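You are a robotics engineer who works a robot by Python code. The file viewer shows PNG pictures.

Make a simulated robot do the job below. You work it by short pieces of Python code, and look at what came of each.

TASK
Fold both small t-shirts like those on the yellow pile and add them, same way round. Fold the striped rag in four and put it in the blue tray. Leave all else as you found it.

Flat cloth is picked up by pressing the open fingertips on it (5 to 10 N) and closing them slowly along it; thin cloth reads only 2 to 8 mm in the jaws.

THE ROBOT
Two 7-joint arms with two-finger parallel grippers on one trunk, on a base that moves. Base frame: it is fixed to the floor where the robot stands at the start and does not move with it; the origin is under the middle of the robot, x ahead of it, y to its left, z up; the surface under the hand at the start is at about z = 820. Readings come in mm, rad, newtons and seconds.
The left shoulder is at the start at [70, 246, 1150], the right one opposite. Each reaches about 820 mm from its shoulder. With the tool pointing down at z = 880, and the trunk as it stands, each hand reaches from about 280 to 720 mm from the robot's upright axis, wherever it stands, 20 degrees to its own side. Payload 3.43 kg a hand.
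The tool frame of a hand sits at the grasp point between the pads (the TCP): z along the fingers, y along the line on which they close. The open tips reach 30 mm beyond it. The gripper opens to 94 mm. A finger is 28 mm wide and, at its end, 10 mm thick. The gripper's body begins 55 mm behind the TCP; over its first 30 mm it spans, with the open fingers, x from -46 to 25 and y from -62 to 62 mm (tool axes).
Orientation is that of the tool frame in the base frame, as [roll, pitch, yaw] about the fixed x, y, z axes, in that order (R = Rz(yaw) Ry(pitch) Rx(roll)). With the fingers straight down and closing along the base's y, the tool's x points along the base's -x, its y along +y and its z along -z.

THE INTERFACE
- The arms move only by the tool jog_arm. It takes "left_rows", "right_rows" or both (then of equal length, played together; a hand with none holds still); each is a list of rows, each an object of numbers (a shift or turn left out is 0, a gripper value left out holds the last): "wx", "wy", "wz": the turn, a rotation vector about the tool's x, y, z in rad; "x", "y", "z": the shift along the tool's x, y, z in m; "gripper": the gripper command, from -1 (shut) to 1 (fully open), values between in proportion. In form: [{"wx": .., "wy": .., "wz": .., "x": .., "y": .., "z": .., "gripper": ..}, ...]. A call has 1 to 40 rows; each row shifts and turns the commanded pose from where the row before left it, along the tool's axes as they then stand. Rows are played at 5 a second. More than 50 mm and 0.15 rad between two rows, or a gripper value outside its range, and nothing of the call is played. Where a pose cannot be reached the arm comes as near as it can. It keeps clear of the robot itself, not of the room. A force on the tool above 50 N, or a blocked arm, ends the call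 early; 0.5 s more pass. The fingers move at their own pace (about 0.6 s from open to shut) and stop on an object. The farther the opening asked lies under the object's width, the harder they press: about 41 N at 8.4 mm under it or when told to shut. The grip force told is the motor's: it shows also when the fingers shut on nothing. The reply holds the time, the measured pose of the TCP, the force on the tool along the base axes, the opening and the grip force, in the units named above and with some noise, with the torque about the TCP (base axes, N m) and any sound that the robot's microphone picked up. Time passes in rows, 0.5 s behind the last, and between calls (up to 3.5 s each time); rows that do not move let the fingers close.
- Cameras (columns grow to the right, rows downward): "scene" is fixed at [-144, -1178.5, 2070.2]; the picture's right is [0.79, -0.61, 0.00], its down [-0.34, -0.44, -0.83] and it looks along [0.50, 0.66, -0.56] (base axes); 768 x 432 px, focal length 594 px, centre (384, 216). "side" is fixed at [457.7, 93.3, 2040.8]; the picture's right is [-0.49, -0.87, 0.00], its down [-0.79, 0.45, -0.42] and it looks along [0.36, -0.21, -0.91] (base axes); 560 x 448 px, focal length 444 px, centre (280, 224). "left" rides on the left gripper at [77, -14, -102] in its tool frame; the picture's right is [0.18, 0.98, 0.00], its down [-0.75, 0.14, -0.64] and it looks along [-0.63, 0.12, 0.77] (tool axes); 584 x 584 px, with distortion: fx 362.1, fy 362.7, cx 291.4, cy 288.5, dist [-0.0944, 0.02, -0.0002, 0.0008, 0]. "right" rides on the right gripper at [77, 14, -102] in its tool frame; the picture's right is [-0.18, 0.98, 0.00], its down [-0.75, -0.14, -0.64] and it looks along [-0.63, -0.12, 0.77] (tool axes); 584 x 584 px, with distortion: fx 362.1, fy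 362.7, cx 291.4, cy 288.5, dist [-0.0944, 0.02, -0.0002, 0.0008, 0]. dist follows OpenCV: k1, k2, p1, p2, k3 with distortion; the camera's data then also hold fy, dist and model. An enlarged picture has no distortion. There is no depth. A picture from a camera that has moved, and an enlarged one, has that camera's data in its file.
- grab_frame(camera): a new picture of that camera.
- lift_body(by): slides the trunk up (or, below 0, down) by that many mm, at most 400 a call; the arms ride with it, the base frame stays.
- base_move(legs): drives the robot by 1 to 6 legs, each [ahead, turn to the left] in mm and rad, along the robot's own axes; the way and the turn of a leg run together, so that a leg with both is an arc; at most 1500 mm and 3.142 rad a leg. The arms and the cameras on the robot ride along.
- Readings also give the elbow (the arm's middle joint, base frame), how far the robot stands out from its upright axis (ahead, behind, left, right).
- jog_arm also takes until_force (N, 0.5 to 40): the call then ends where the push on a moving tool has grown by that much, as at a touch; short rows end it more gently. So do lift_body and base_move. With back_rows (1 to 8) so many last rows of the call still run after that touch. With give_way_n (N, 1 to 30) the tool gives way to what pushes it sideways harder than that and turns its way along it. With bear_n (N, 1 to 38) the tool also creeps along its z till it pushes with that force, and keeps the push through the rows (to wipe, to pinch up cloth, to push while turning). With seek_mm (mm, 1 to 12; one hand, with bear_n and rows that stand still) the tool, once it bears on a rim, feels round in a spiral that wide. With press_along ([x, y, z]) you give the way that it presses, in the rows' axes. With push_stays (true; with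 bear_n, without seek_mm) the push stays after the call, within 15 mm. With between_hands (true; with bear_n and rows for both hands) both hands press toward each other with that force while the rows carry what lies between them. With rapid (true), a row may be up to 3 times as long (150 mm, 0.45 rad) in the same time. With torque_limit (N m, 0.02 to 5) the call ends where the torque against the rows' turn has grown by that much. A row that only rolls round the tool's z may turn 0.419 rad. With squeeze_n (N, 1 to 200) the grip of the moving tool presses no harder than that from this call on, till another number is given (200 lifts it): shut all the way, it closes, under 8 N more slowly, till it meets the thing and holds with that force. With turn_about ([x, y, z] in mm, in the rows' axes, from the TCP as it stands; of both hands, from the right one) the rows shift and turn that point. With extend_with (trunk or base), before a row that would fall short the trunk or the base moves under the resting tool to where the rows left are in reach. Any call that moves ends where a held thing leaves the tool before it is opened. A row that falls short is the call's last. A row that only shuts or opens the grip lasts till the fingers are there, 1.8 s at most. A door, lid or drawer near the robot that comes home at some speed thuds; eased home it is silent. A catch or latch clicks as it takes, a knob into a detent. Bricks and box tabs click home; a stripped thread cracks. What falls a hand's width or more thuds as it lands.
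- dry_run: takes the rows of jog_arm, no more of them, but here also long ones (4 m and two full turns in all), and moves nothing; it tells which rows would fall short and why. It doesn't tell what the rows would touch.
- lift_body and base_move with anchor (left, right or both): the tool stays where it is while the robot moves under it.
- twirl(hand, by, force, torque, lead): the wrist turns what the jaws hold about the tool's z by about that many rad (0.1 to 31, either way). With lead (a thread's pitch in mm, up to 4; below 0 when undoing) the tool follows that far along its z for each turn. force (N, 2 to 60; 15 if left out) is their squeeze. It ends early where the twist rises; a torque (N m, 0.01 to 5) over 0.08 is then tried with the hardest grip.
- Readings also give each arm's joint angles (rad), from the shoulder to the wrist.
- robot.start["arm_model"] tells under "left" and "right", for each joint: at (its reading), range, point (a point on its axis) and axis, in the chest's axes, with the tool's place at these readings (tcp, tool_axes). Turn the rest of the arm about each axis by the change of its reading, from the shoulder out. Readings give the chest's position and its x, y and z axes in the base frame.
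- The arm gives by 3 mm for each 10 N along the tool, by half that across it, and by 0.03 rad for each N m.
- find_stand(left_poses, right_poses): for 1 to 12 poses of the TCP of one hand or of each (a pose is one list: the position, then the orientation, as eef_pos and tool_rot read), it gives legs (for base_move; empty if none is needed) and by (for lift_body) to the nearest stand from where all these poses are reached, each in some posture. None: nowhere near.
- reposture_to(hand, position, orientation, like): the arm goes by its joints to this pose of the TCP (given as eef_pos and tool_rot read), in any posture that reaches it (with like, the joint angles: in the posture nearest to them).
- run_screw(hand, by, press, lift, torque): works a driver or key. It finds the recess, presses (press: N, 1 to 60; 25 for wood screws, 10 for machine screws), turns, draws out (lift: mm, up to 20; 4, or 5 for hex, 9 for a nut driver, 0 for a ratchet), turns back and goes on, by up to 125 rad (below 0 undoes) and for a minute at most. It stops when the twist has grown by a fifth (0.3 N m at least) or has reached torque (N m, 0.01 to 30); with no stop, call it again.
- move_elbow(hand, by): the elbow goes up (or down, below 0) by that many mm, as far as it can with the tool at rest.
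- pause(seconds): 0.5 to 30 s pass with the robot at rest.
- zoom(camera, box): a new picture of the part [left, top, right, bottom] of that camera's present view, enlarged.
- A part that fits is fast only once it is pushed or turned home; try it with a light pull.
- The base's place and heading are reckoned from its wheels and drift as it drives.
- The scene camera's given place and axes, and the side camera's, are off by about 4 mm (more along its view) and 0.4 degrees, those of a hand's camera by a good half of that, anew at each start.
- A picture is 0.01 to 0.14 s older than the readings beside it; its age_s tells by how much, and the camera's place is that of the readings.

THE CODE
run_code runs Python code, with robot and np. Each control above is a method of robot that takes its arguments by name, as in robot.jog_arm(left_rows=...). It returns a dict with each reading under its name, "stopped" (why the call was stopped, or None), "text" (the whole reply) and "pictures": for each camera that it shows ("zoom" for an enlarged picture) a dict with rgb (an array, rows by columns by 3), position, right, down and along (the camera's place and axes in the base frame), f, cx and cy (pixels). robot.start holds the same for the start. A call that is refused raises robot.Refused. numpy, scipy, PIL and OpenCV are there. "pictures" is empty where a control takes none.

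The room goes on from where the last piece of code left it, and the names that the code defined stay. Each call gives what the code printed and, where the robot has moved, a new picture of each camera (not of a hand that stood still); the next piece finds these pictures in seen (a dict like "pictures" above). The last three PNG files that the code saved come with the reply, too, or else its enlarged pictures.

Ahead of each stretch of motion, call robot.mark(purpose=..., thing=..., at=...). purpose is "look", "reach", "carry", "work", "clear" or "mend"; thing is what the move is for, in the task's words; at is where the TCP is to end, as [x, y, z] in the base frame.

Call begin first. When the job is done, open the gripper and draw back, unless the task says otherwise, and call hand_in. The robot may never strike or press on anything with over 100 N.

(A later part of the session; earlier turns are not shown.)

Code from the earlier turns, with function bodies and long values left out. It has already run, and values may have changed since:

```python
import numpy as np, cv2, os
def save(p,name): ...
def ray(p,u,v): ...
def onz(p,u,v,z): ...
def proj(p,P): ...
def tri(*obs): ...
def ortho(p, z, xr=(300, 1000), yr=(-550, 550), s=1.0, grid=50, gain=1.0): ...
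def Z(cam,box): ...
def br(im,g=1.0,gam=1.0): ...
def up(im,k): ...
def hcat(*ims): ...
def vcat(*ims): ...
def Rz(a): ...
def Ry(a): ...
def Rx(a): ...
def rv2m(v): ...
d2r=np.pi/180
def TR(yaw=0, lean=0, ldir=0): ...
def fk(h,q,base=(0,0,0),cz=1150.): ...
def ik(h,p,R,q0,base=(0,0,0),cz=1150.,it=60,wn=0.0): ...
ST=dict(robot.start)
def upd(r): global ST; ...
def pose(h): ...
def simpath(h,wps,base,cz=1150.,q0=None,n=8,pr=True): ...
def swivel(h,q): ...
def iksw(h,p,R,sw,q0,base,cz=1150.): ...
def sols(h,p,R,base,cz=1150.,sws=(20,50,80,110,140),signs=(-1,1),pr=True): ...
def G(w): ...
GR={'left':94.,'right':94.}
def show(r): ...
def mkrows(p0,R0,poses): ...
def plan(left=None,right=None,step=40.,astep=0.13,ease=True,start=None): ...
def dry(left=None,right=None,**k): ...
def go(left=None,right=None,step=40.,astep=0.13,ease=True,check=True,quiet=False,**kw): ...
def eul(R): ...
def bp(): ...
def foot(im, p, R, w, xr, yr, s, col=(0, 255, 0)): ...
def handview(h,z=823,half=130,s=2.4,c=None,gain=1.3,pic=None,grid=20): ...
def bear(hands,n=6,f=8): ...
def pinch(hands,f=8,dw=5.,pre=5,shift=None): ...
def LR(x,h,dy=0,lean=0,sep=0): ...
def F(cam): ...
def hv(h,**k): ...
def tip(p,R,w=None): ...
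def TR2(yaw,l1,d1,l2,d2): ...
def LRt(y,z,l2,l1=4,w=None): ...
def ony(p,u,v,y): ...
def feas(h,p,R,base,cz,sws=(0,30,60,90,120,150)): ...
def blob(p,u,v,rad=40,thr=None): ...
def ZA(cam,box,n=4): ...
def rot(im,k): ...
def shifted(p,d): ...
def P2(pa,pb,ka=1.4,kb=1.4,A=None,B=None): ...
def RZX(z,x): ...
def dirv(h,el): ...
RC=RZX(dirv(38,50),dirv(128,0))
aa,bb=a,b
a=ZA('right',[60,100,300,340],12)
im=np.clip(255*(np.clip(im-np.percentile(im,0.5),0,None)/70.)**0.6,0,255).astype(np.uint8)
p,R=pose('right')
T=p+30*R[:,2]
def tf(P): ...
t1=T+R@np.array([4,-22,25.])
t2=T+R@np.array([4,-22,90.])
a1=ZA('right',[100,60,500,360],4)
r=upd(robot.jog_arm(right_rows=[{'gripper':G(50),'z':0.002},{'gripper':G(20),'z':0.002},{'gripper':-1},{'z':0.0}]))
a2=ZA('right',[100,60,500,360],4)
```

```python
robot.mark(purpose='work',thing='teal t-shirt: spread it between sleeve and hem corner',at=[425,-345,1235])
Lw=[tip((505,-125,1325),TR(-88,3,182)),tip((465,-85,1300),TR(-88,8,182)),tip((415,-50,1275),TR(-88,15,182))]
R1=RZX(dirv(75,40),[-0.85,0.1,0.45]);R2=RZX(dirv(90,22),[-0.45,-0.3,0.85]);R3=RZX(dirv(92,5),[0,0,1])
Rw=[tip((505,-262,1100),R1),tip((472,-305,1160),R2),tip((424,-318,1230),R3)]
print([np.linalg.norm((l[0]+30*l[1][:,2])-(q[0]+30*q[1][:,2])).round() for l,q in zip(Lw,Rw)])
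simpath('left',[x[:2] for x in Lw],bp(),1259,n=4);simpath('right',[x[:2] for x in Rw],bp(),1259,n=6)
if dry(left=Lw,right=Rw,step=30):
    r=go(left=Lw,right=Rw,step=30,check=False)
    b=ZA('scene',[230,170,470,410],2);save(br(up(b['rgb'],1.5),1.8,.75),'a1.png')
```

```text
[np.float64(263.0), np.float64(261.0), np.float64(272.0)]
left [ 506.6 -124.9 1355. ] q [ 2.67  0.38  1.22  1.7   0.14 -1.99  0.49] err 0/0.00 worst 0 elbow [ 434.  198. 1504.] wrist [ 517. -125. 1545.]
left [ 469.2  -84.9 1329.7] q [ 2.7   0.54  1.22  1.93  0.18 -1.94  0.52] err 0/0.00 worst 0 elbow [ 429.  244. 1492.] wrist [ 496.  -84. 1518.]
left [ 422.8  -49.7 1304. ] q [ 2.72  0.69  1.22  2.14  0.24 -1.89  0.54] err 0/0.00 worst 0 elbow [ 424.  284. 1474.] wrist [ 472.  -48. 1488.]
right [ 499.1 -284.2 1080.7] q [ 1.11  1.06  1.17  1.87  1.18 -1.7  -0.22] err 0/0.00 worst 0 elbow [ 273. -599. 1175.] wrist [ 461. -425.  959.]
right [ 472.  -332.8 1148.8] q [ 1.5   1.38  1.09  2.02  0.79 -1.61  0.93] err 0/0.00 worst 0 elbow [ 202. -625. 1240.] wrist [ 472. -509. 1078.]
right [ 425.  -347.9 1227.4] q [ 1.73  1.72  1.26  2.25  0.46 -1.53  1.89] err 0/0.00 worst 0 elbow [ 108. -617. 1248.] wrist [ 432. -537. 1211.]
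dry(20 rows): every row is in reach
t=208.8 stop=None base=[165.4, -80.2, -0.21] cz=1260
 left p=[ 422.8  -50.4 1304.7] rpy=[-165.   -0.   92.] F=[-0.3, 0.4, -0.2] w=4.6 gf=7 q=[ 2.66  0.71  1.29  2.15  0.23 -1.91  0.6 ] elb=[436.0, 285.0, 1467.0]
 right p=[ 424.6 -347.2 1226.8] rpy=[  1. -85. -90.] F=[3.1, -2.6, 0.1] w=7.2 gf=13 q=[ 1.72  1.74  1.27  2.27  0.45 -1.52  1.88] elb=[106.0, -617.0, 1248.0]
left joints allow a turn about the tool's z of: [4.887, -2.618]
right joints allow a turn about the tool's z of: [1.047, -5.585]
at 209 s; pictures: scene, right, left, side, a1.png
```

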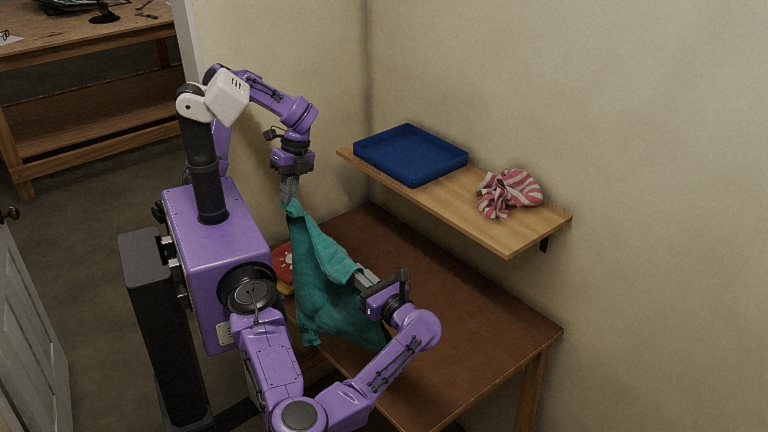

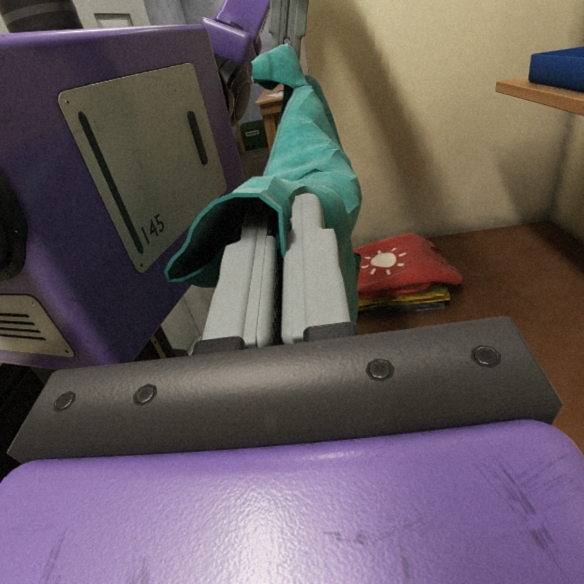

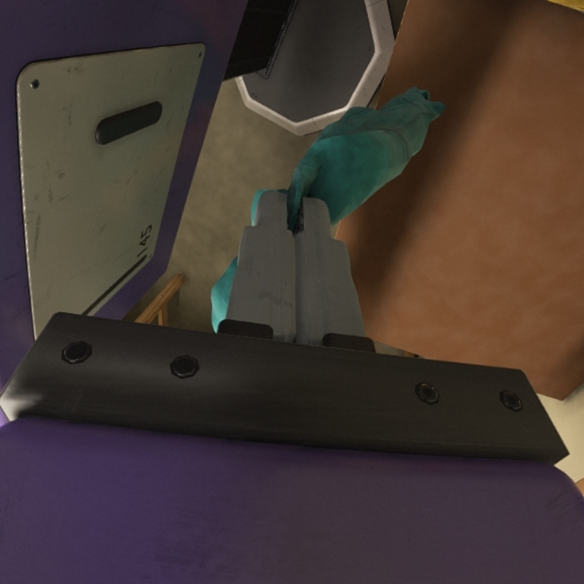

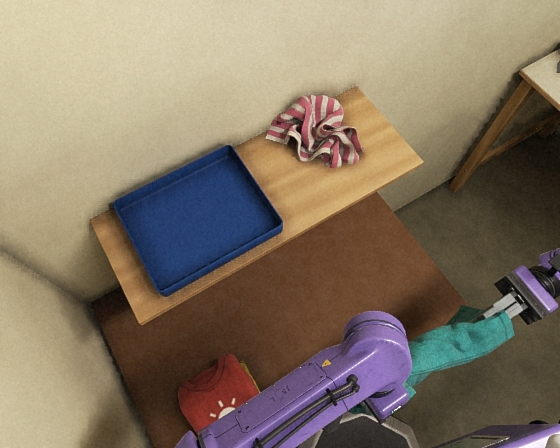

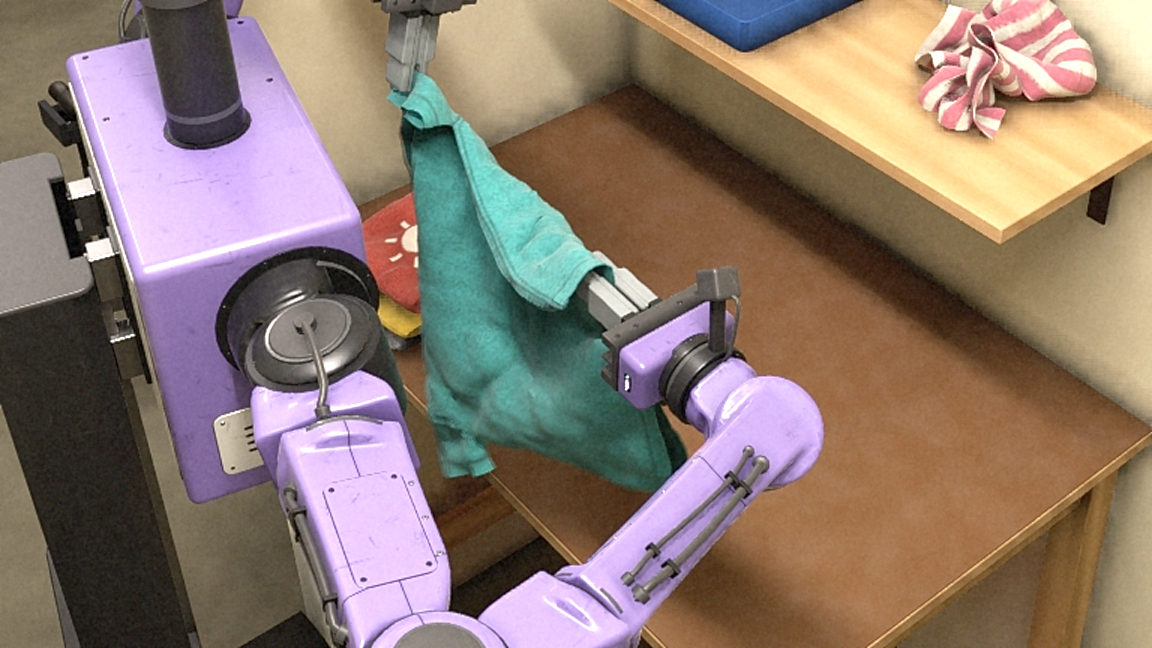

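```python
robot.mark(purpose='work',thing='teal t-shirt: draw it over the table edge, face down',at=[845,-50,858])
r=go(left=[tip((394,-50,1262),TR(-88,20,182))],right=[tip((404,-320,1217),RZX(dirv(92,-3),[0,0,1]))],step=20,quiet=True)
r=upd(robot.lift_body(by=-125));show(r)
def RH(hd,el): return RZX(dirv(hd,el),[0,0,1])
LP=[((420,-50,1080),TR(-88,22,182)),((490,-50,1020),TR(-90,18,182)),((600,-50,960),TR(-95,5,182)),((745,-50,882),TR(-101,16,2)),((858,-50,836),TR(-106,28,2))]
RP=[((425,-320,1035),RH(92,-10)),((480,-320,985),RH(90,-18)),((565,-319,930),RH(88,-24)),((670,-313,872),RH(84,-28)),((745,-301,840),RH(80,-30))]
print([np.linalg.norm(np.array(l[0])-q[0]).round() for l,q in zip(LP,RP)])
Lw=[tip(*x) for x in LP];Rw=[tip(*x) for x in RP]
cz=ST['chest position'][2]
simpath('left',[x[:2] for x in Lw],bp(),cz,n=4);simpath('right',[x[:2] for x in Rw],bp(),cz,n=4);dry(left=Lw,right=Rw,step=26)
b=ZA('scene',[250,210,450,400],2);c=ZA('left',[200,40,480,300],2);save(hcat(br(b,1.8,.75),br(c,1.6,.8)),'a1.png')
```

```text
dry(2 rows): every row is in reach
t=212.3 stop=None base=[165.4, -80.2, -0.21] cz=1134
 left p=[ 403.6  -49.4 1165.7] rpy=[-160.    0.   92.] F=[0.1, 0.9, -0.5] w=4.6 gf=7 q=[ 2.63  0.73  1.3   2.2   0.25 -1.85  0.58] elb=[441.0, 288.0, 1335.0]
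 right p=[ 404.9 -350.2 1095.2] rpy=[-179.  -87.   91.] F=[3.0, -2.3, 0.3] w=7.2 gf=12 q=[ 1.72  1.81  1.34  2.32  0.34 -1.56  2.  ] elb=[85.0, -610.0, 1121.0]
[np.float64(274.0), np.float64(272.0), np.float64(273.0), np.float64(274.0), np.float64(275.0)]
left [ 431.2  -49.6 1107.8] q [ 2.49  0.74  1.21  2.24  0.05 -1.73  0.48] err 0/0.00 worst 0 elbow [ 468.  286. 1312.] wrist [ 502.  -47. 1284.]
left [ 499.3  -49.7 1048.5] q [ 2.33  0.73  1.11  2.16 -0.24 -1.67  0.33] err 0/0.00 worst 0 elbow [ 496.  278. 1286.] wrist [ 558.  -48. 1229.]
left [602.6 -49.9 989.9] q [ 2.17  0.69  1.06  2.   -0.64 -1.57  0.14] err 0/0.00 worst 0 elbow [ 522.  263. 1257.] wrist [ 619.  -49. 1179.]
left [736.7 -50.3 910.8] q [ 1.94  0.59  1.01  1.75 -1.24 -1.32 -0.04] err 0/0.00 worst 0 elbow [ 552.  234. 1210.] wrist [ 684.  -52. 1093.]
left [843.9 -50.5 862.5] q [ 1.74  0.46  1.01  1.37 -1.53 -1.11 -0.25] err 0/0.00 worst 0 elbow [ 571.  193. 1164.] wrist [ 755.  -54. 1030.]
right [ 426.  -349.5 1040.2] q [ 1.67  1.71  1.28  2.24  0.16 -1.49  1.91] err 0/0.00 worst 0 elbow [ 111. -618. 1125.] wrist [ 433. -537. 1073.]
right [ 480.  -348.5  994.3] q [ 1.64  1.51  1.25  2.1   0.01 -1.34  1.85] err 0/0.00 worst 0 elbow [ 167. -626. 1128.] wrist [ 480. -529. 1053.]
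right [ 564.  -346.4  942.2] q [ 1.59  1.2   1.23  1.81 -0.04 -1.24  1.77] err 0/0.00 worst 0 elbow [ 255. -617. 1126.] wrist [ 558. -520. 1020.]
right [ 667.2 -339.3  886.1] q [ 1.48  0.85  1.25  1.36  0.   -1.21  1.71] err 0/0.00 worst 0 elbow [ 347. -574. 1105.] wrist [ 650. -506.  975.]
right [ 740.5 -326.6  855. ] q [ 1.39  0.56  1.27  0.96  0.06 -1.26  1.71] err 0/0.00 worst 0 elbow [ 403. -517. 1080.] wrist [ 712. -489.  950.]
dry(23 rows): every row is in reach
at 212 s; pictures: scene, right, left, side, a1.png
```

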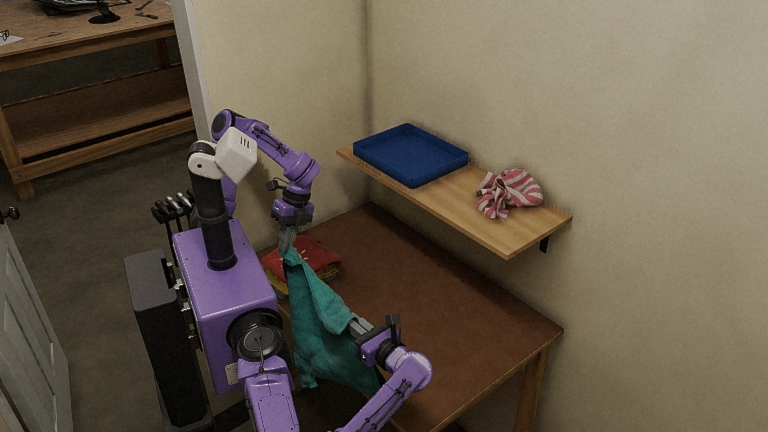

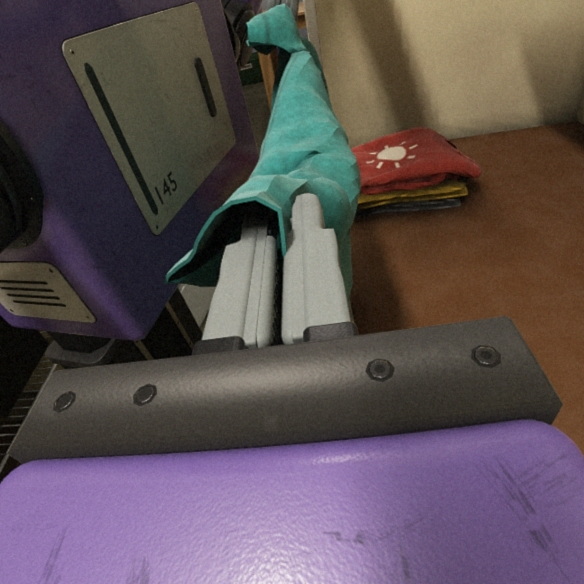

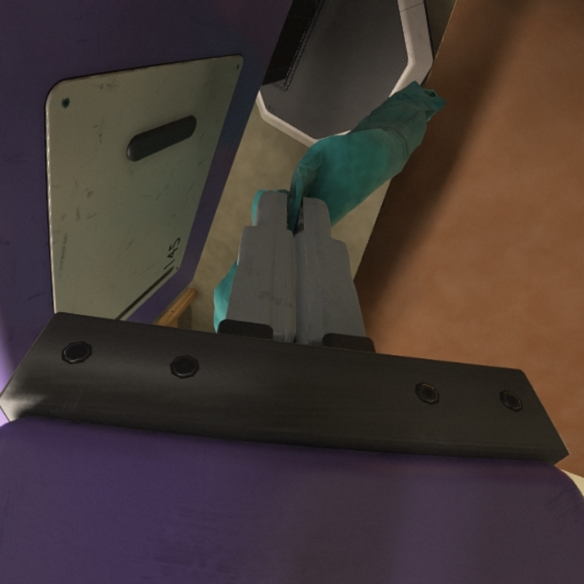

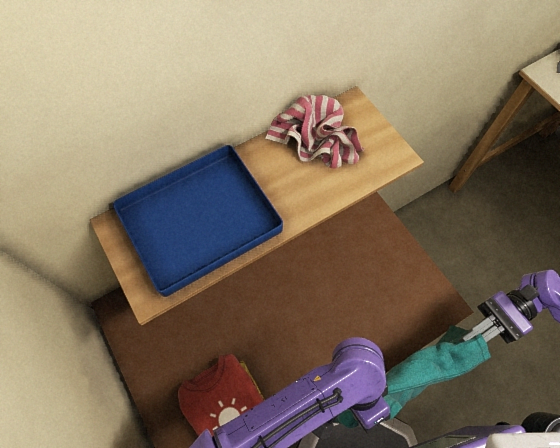

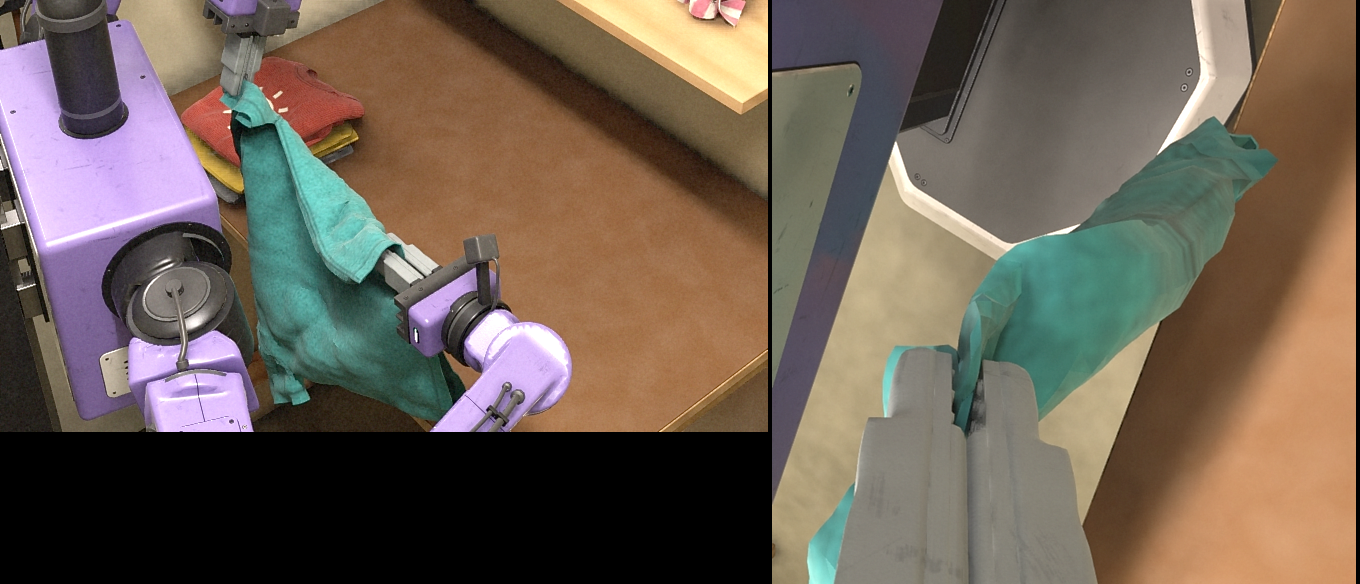

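```python
LP=[((394,-50,1035),TR(-88,24,182)),((440,-50,980),TR(-89,24,182)),((525,-50,940),TR(-92,15,182)),((630,-50,905),TR(-96,2,182)),((750,-50,870),TR(-101,16,2)),((856,-50,836),TR(-106,28,2))]
RP=[((404,-321,990),RH(92,-10)),((445,-321,940),RH(91,-16)),((510,-322,908),RH(90,-21)),((585,-320,882),RH(87,-25)),((672,-313,860),RH(84,-28)),((744,-302,840),RH(80,-30))]
print([np.linalg.norm(np.array(l[0])-q[0]).round() for l,q in zip(LP,RP)])
Lw=[tip(*x) for x in LP];Rw=[tip(*x) for x in RP]
r=go(left=Lw,right=Rw,step=26)
zs=ZA('side',[240,220,460,410],2);save(ortho(zs,825,(380,860),(-440,100),2.0,20,1.6),'a1.png')
b=ZA('scene',[320,250,490,390],2);save(br(b,1.8,.75),'a2.png')
```

```text
[np.float64(275.0), np.float64(274.0), np.float64(274.0), np.float64(275.0), np.float64(275.0), np.float64(276.0)]
dry(24 rows): every row is in reach
t=217.8 stop=None base=[165.4, -80.2, -0.21] cz=1134
 left p=[842.  -51.2 861.5] rpy=[153.  -8.  76.] F=[-0.2, 1.1, 0.0] w=4.4 gf=6 q=[ 1.78  0.44  0.95  1.39 -1.5  -1.07 -0.26] elb=[571.0, 188.0, 1173.0]
 right p=[ 739.2 -328.6  853.7] rpy=[-180.  -60.   80.] F=[0.9, -1.1, 0.9] w=7.2 gf=13 q=[ 1.43  0.56  1.19  0.98  0.13 -1.25  1.68] elb=[407.0, -518.0, 1087.0]
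left joints allow a turn about the tool's z of: [2.618, -3.316]
right joints allow a turn about the tool's z of: [1.571, -5.061]
at 218 s; pictures: scene, right, left, side, a1.png, a2.png
```

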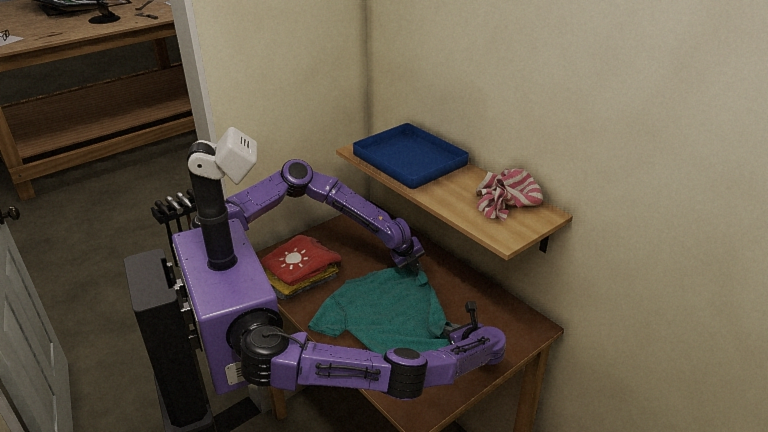

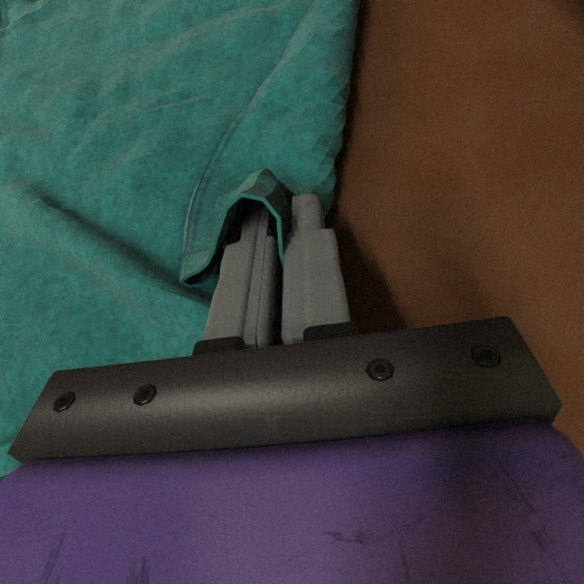

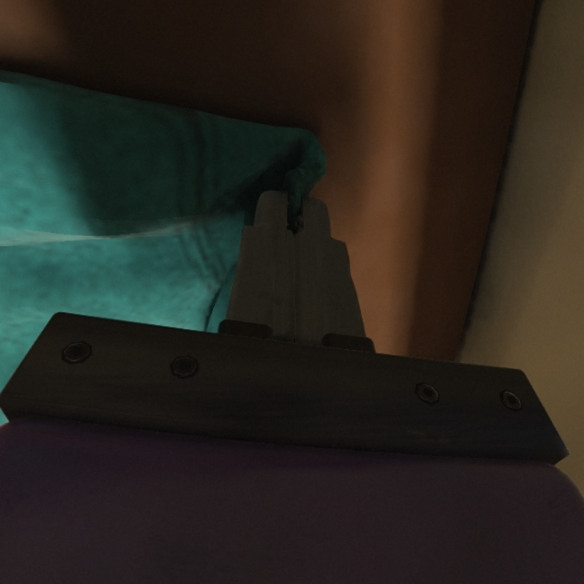

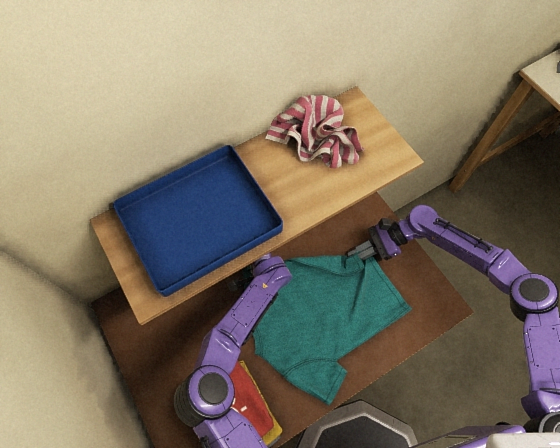

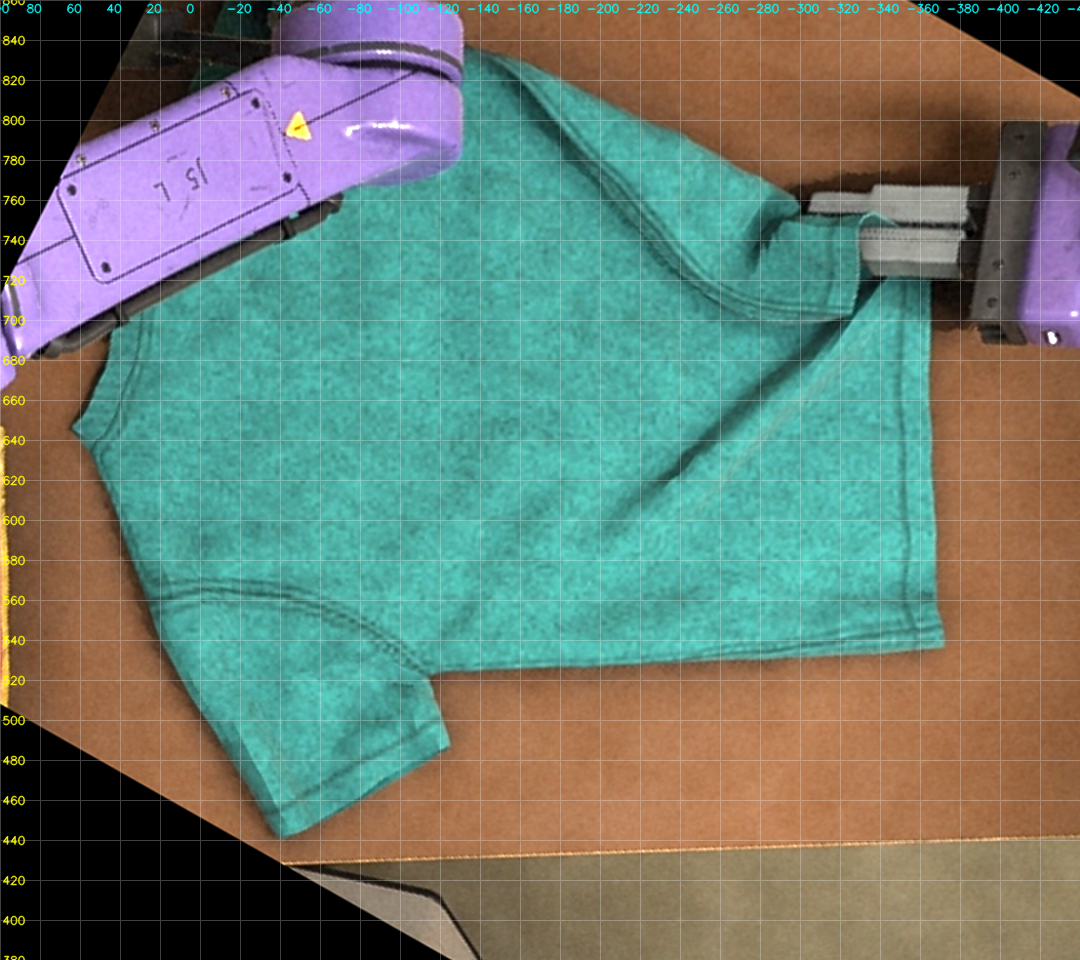

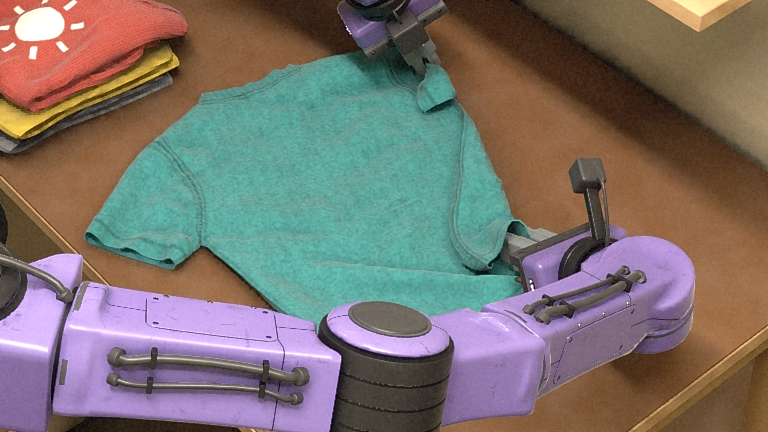

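```python
for n,(u,v) in dict(nearcollar=(200,93),farcollar=(283,68),nearsleeve=(85,235),neararmpit=(203,246),fararmpit=(456,101)).items(): print(n,onz(b,u,v,824))
r=go(left=[tip((862,-28,838),TR(-104,28,2))],right=[tip((770,-330,839),RH(82,-30))],step=12)
zs=ZA('side',[240,220,460,410],2);b=ZA('scene',[300,250,490,390],2)
save(hcat(ortho(zs,825,(400,900),(-440,100),1.6,20,1.6),ortho(b,825,(400,900),(-440,100),1.6,20,2.0)),'a1.png')
```

```text
nearcollar [653.   61.2 824. ]
farcollar [746.1  41.  824. ]
nearsleeve [448.4 -43.4 824. ]
neararmpit [ 529.2 -123.9  824. ]
fararmpit [ 856.7 -111.8  824. ]
dry(5 rows): every row is in reach
t=219.2 stop=None base=[165.4, -80.2, -0.21] cz=1134
 left p=[847.9 -29.  864.5] rpy=[153.  -8.  78.] F=[-0.3, -0.4, -0.7] w=4.4 gf=7 q=[ 1.8   0.49  0.93  1.41 -1.51 -1.05 -0.25] elb=[568.0, 203.0, 1177.0]
 right p=[ 766.4 -355.   854.1] rpy=[-180.  -60.   82.] F=[1.5, -0.5, -0.4] w=7.2 gf=12 q=[ 1.36  0.39  1.23  0.57  0.25 -1.55  1.73] elb=[431.0, -475.0, 1067.0]
left joints allow a turn about the tool's z of: [2.618, -3.316]
right joints allow a turn about the tool's z of: [1.396, -4.887]
at 219 s; pictures: scene, right, left, side, a1.png
```

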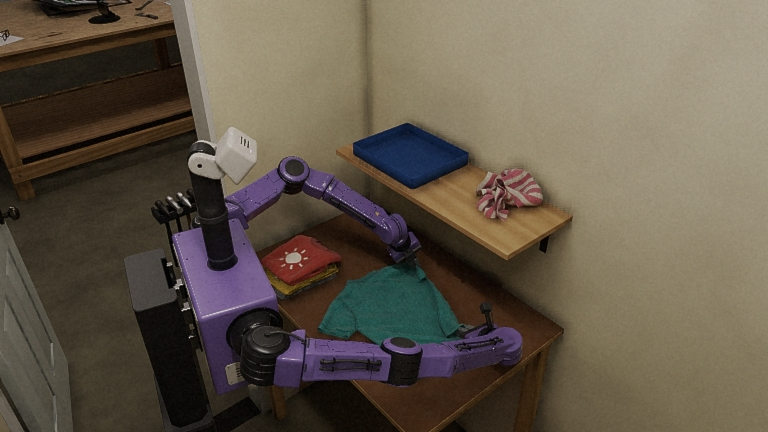

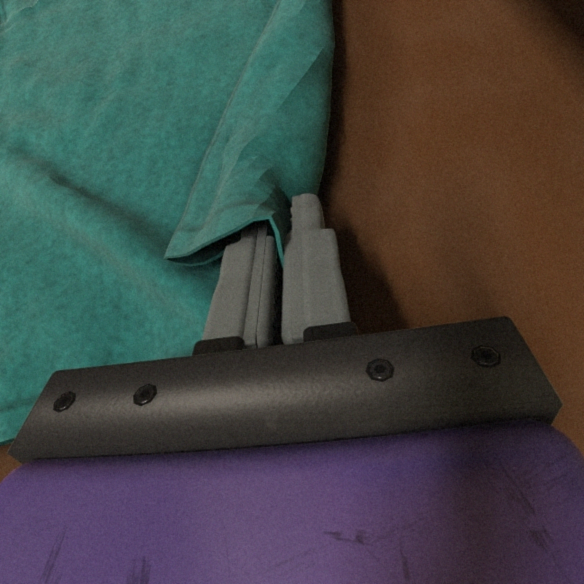

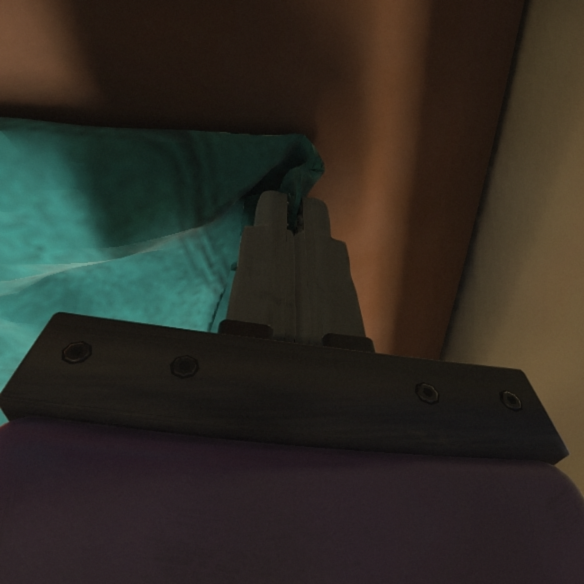

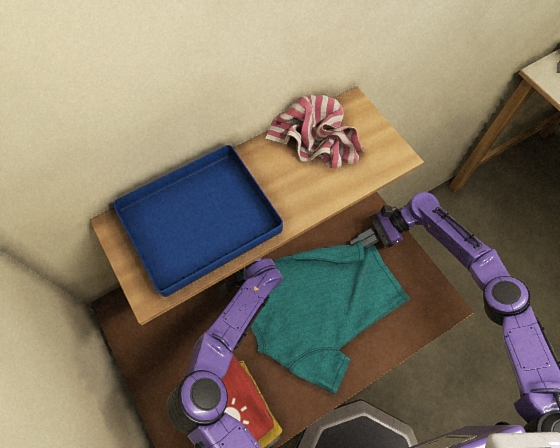

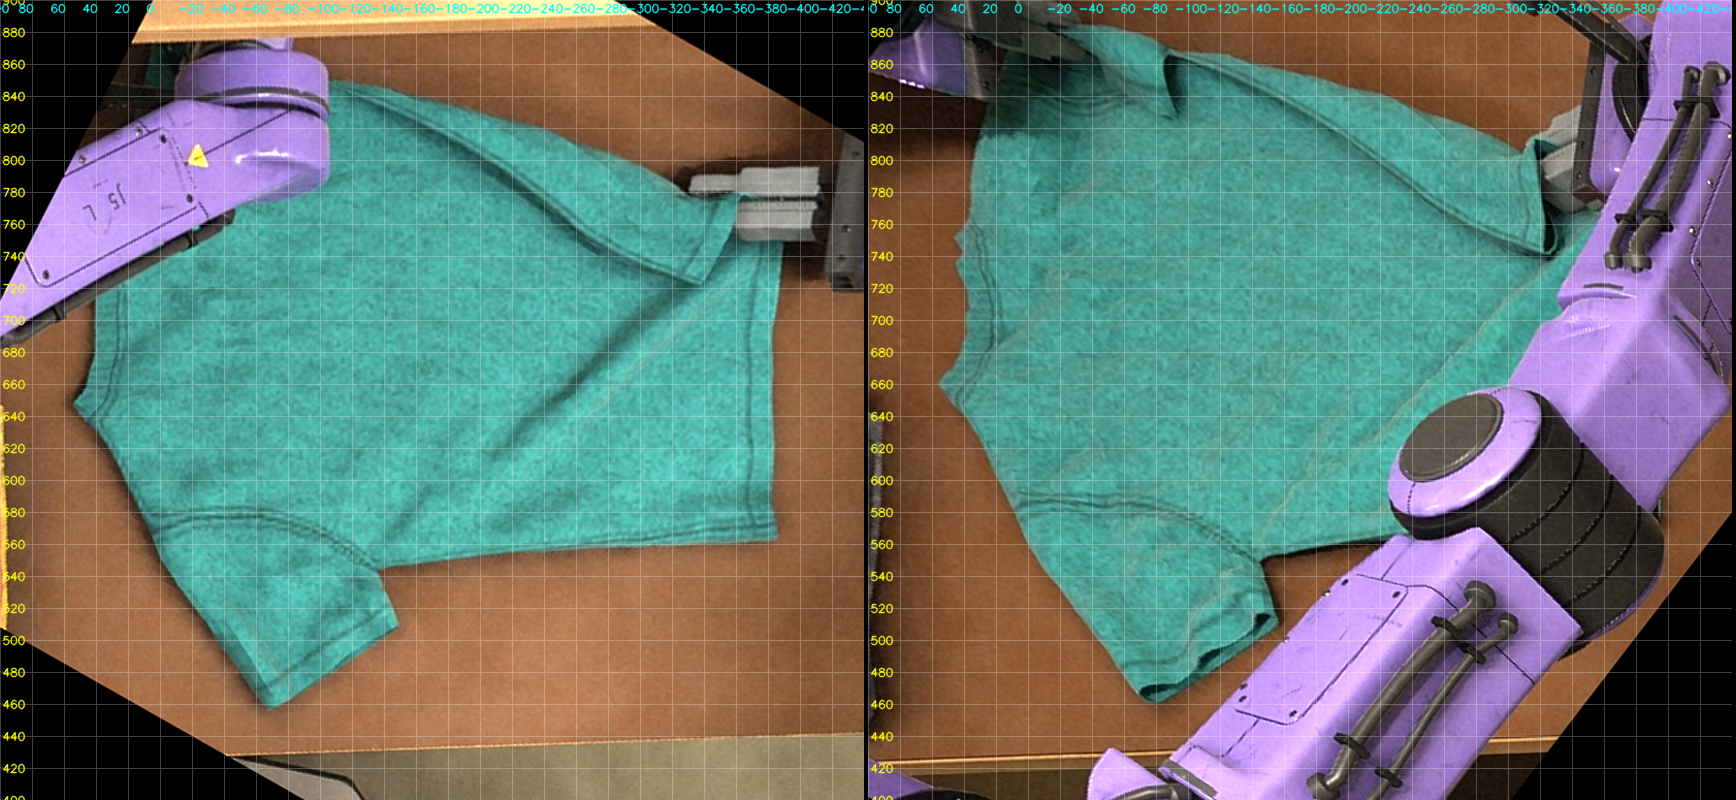

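```python
robot.mark(purpose='work',thing='teal t-shirt: fold the far side and sleeve in',at=[703,-47,866])
def RHr(hd,el,roll):
    R=RH(hd,el);return R@rv2m(np.array([0,0,roll*d2r]))
print(RHr(76,-38,80).round(2))
LP=[((846,-31,876),TR(-98,26,2)),((800,-38,905),TR(-90,20,2)),((745,-44,898),TR(-80,10,2)),((710,-47,866),TR(-73,3,2)),((703,-47,836),TR(-70))]
RP=[((774,-331,841),RHr(80,-32,16)),((779,-332,842),RHr(78,-34,34)),((783,-333,842),RHr(76,-36,52)),((786,-334,840),RHr(75,-38,68)),((788,-334,838),RHr(74,-39,78))]
Lw=[tip(*x) for x in LP];Rw=[tip(*x) for x in RP]
simpath('right',[x[:2] for x in Rw],bp(),cz,n=3)
if RHr(76,-38,80)[0,0]>0.5 and dry(left=Lw,right=Rw,step=18):
    r=go(left=Lw,right=Rw,step=18,check=False)
    zs=ZA('side',[240,220,460,410],2);b=ZA('scene',[300,250,490,390],2)
    save(hcat(ortho(zs,827,(430,860),(-440,100),1.7,20,1.6),ortho(b,827,(430,860),(-440,100),1.7,20,2.0)),'a1.png')
```

```text
[[ 1.   0.   0.2]
 [-0.1 -0.6  0.8]
 [ 0.1 -0.8 -0.6]]
right [ 769.6 -356.1  856.9] q [ 1.4   0.4   1.17  0.61  0.25 -1.48  2.01] err 0/0.00 worst 0 elbow [ 430. -477. 1076.] wrist [ 742. -515.  958.]
right [ 773.8 -356.3  858.8] q [ 1.45  0.41  1.1   0.66  0.25 -1.4   2.32] err 0/0.00 worst 0 elbow [ 430. -482. 1087.] wrist [ 741. -510.  965.]
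right [ 777.1 -356.5  859.6] q [ 1.49  0.42  1.02  0.72  0.26 -1.32  2.63] err 0/0.00 worst 0 elbow [ 430. -485. 1098.] wrist [ 740. -506.  971.]
right [ 779.9 -356.8  858.5] q [ 1.53  0.4   0.96  0.73  0.28 -1.28  2.91] err 0/0.00 worst 0 elbow [ 432. -482. 1105.] wrist [ 741. -501.  975.]
right [ 781.6 -356.4  856.9] q [ 1.63  0.32  0.64  0.75  0.6  -1.26  2.99] err 0/0.00 worst 0 elbow [ 442. -468. 1126.] wrist [ 741. -498.  976.]
dry(14 rows): every row is in reach
t=222.7 stop=None base=[165.4, -80.2, -0.21] cz=1133
 left p=[702.9 -47.1 865.8] rpy=[180.   0. 110.] F=[0.4, 0.6, -0.6] w=4.4 gf=6 q=[ 1.91  0.54  0.92  1.67 -0.94 -1.29  0.31] elb=[559.0, 219.0, 1202.0]
 right p=[ 781.8 -356.6  856.9] rpy=[-129.   -9.   -8.] F=[1.0, -1.1, 0.3] w=7.2 gf=12 q=[ 1.6   0.36  0.75  0.77  0.47 -1.24  3.02] elb=[439.0, -477.0, 1121.0]
left joints allow a turn about the tool's z of: [3.491, -3.665]
right joints allow a turn about the tool's z of: [0.0, -6.283]
at 223 s; pictures: scene, right, left, side, a1.png
```

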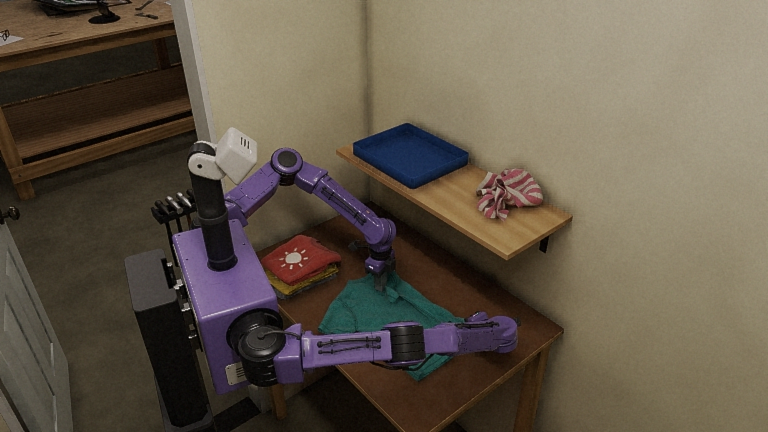

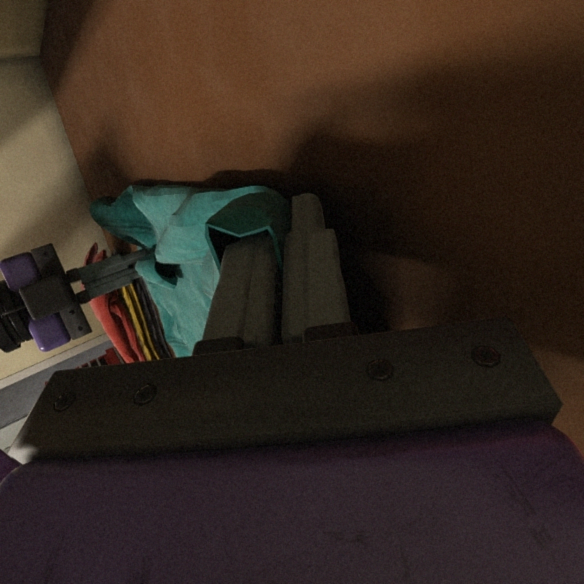

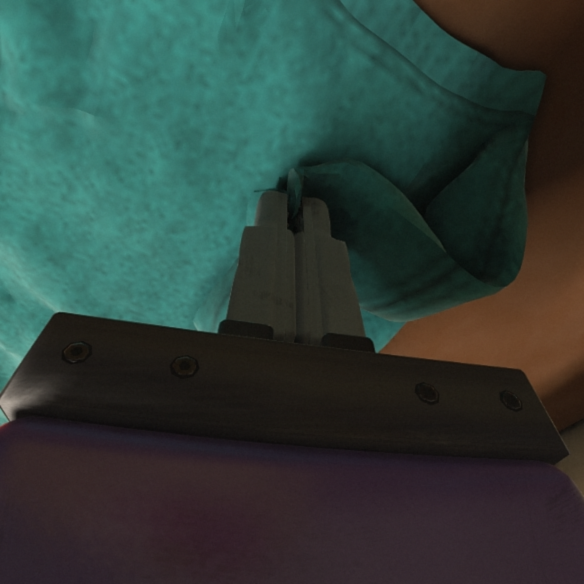

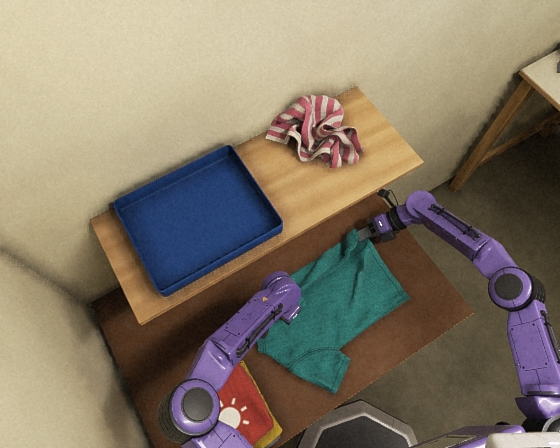

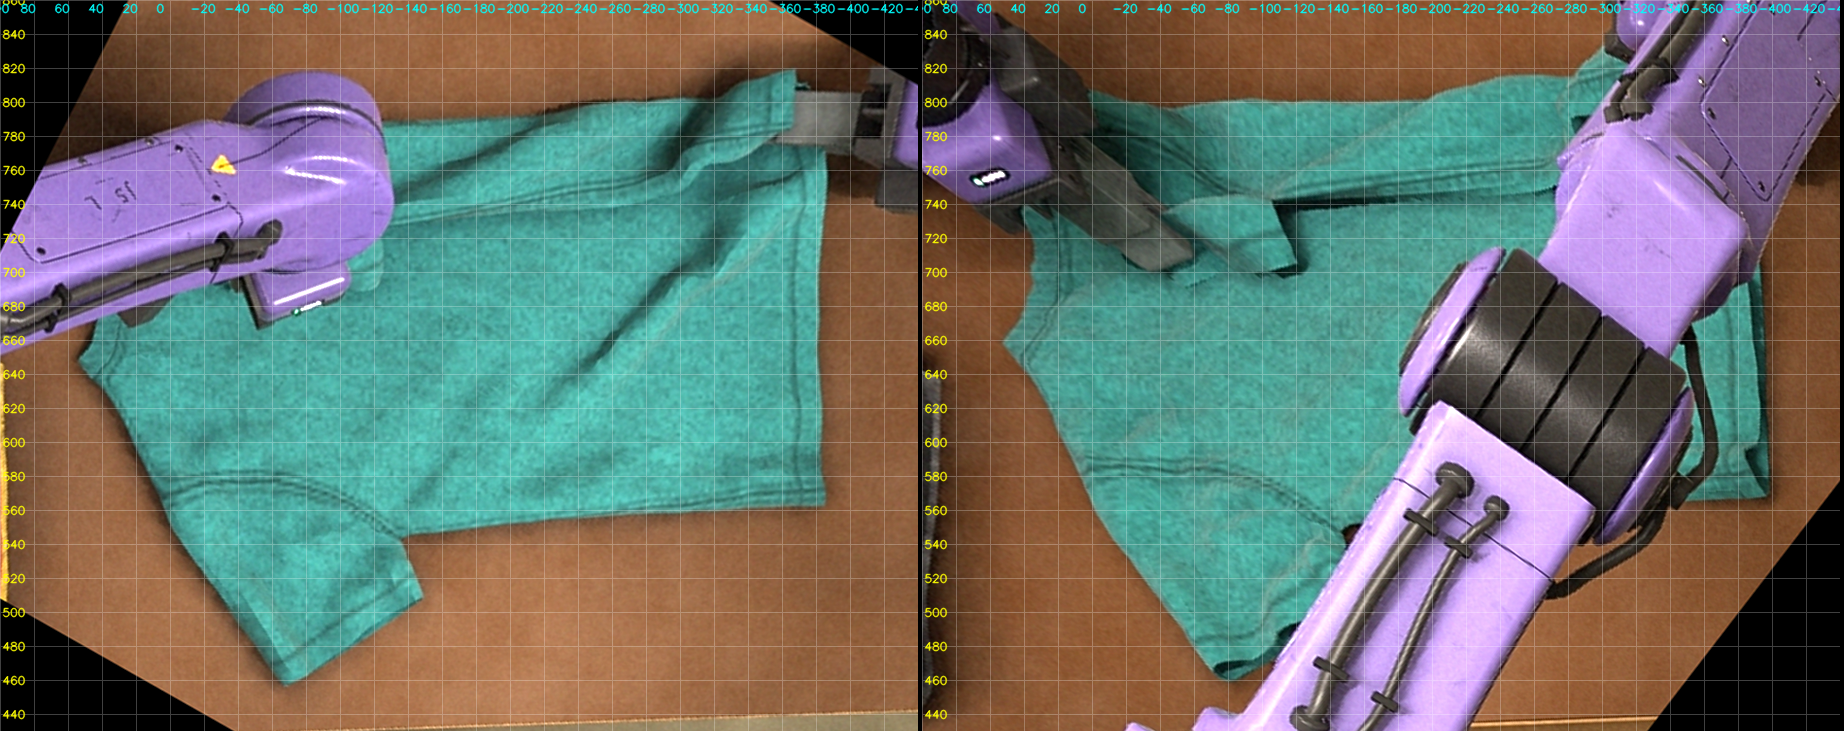

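```python
import inspect
print(pose('left'),pose('right'),GR)
s=F('side'); l=F('left'); r=F('right')
save(ortho(s,822,(420,900),(-480,300),1.4,50,1.3),'a.png') if False else None
```

```text
(array([702.9, -47.1, 865.8]), array([[-0.3,  0.9,  0. ],
       [ 0.9,  0.3,  0. ],
       [ 0. ,  0. , -1. ]])) (array([ 781.8, -356.6,  856.9]), array([[ 1. ,  0. ,  0.2],
       [-0.1, -0.6,  0.7],
       [ 0.2, -0.8, -0.6]])) {'left': 0.0, 'right': 0.0}
at 223 s; pictures: none, as the robot has not moved
```

```python
s=ZA('side',[100,130,420,448],3)
save(ortho(s,824,(420,900),(-480,300),1.3,50,1.2),'a.png')
save(hcat([F('left')['rgb'],F('right')['rgb']]),'b.png')
sc=F('scene');print(proj(sc,np.array([[700,-150,820],[700,100,820],[800,-400,820],[450,-400,820]])))
save(ZA('scene',[400,200,600,330],3),'c.png')
```

```text
Traceback (most recent call last):
  File "code74", line 3, in <module>
    save(hcat([F('left')['rgb'],F('right')['rgb']]),'b.png')
         ~~~~^^^^^^^^^^^^^^^^^^^^^^^^^^^^^^^^^^^^^^
  File "code3", line 8, in hcat
    h=max(i.shape[0] for i in ims)
  File "code3", line 8, in <genexpr>
    h=max(i.shape[0] for i in ims)
          ^^^^^^^
AttributeError: 'list' object has no attribute 'shape'
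at 223 s; pictures: a.png
```

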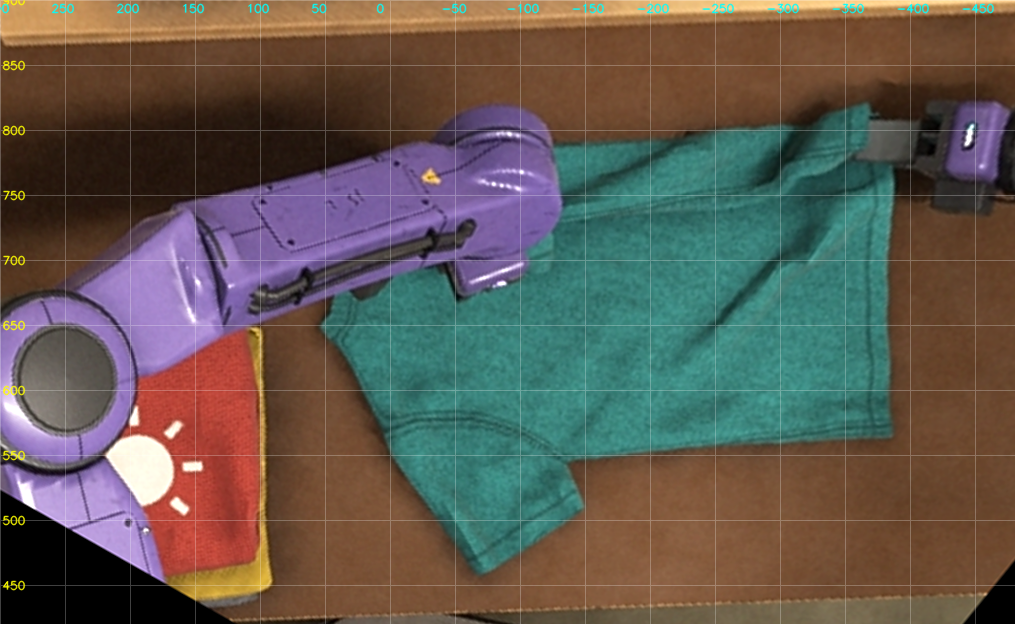

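```python
save(hcat(F('left')['rgb'],F('right')['rgb']),'b.png')
sc=F('scene');print(proj(sc,np.array([[700,-150,820],[700,100,820],[800,-400,820],[450,-400,820]])))
save(ZA('scene',[400,220,600,350],3),'c.png')
```

```text
[[397.6 310.8]
 [350.5 269.3]
 [480.  344.2]
 [382.4 406.3]]
at 223 s; pictures: b.png, c.png
```

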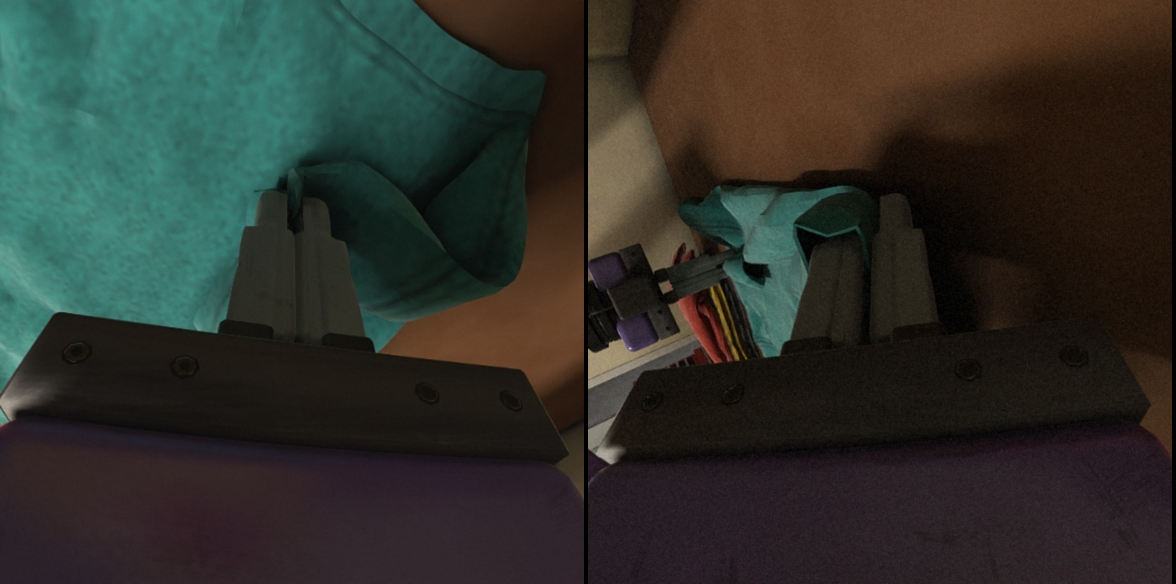

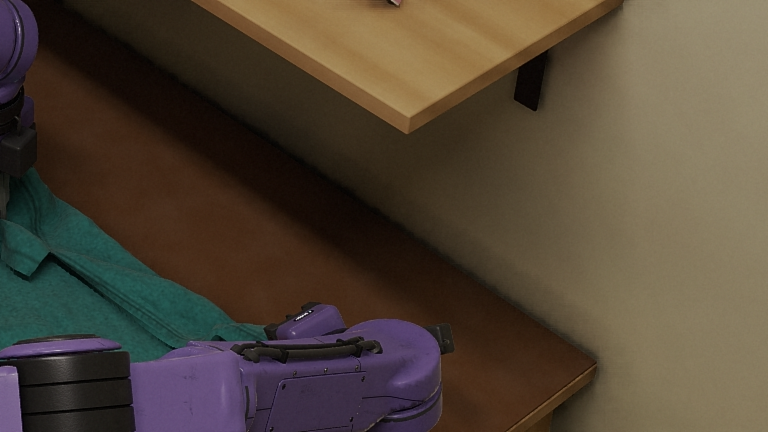

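```python
save(ZA('scene',[340,250,490,360],4),'a.png')
z=ZA('right',[70,130,370,400],4);save(np.clip(z['rgb']*1.8,0,255).astype(np.uint8),'b.png')
print(proj(F('side'),np.array([[790,-350,840]])))
uv=proj(F('side'),np.array([[770,-300,840]]))[0]
save(ZA('side',[int(uv[0]-65),int(uv[1]-52),int(uv[0]+65),int(uv[1]+52)],4),'c.png')
```

```text
[[355.5 237. ]]
at 223 s; pictures: a.png, b.png, c.png
```

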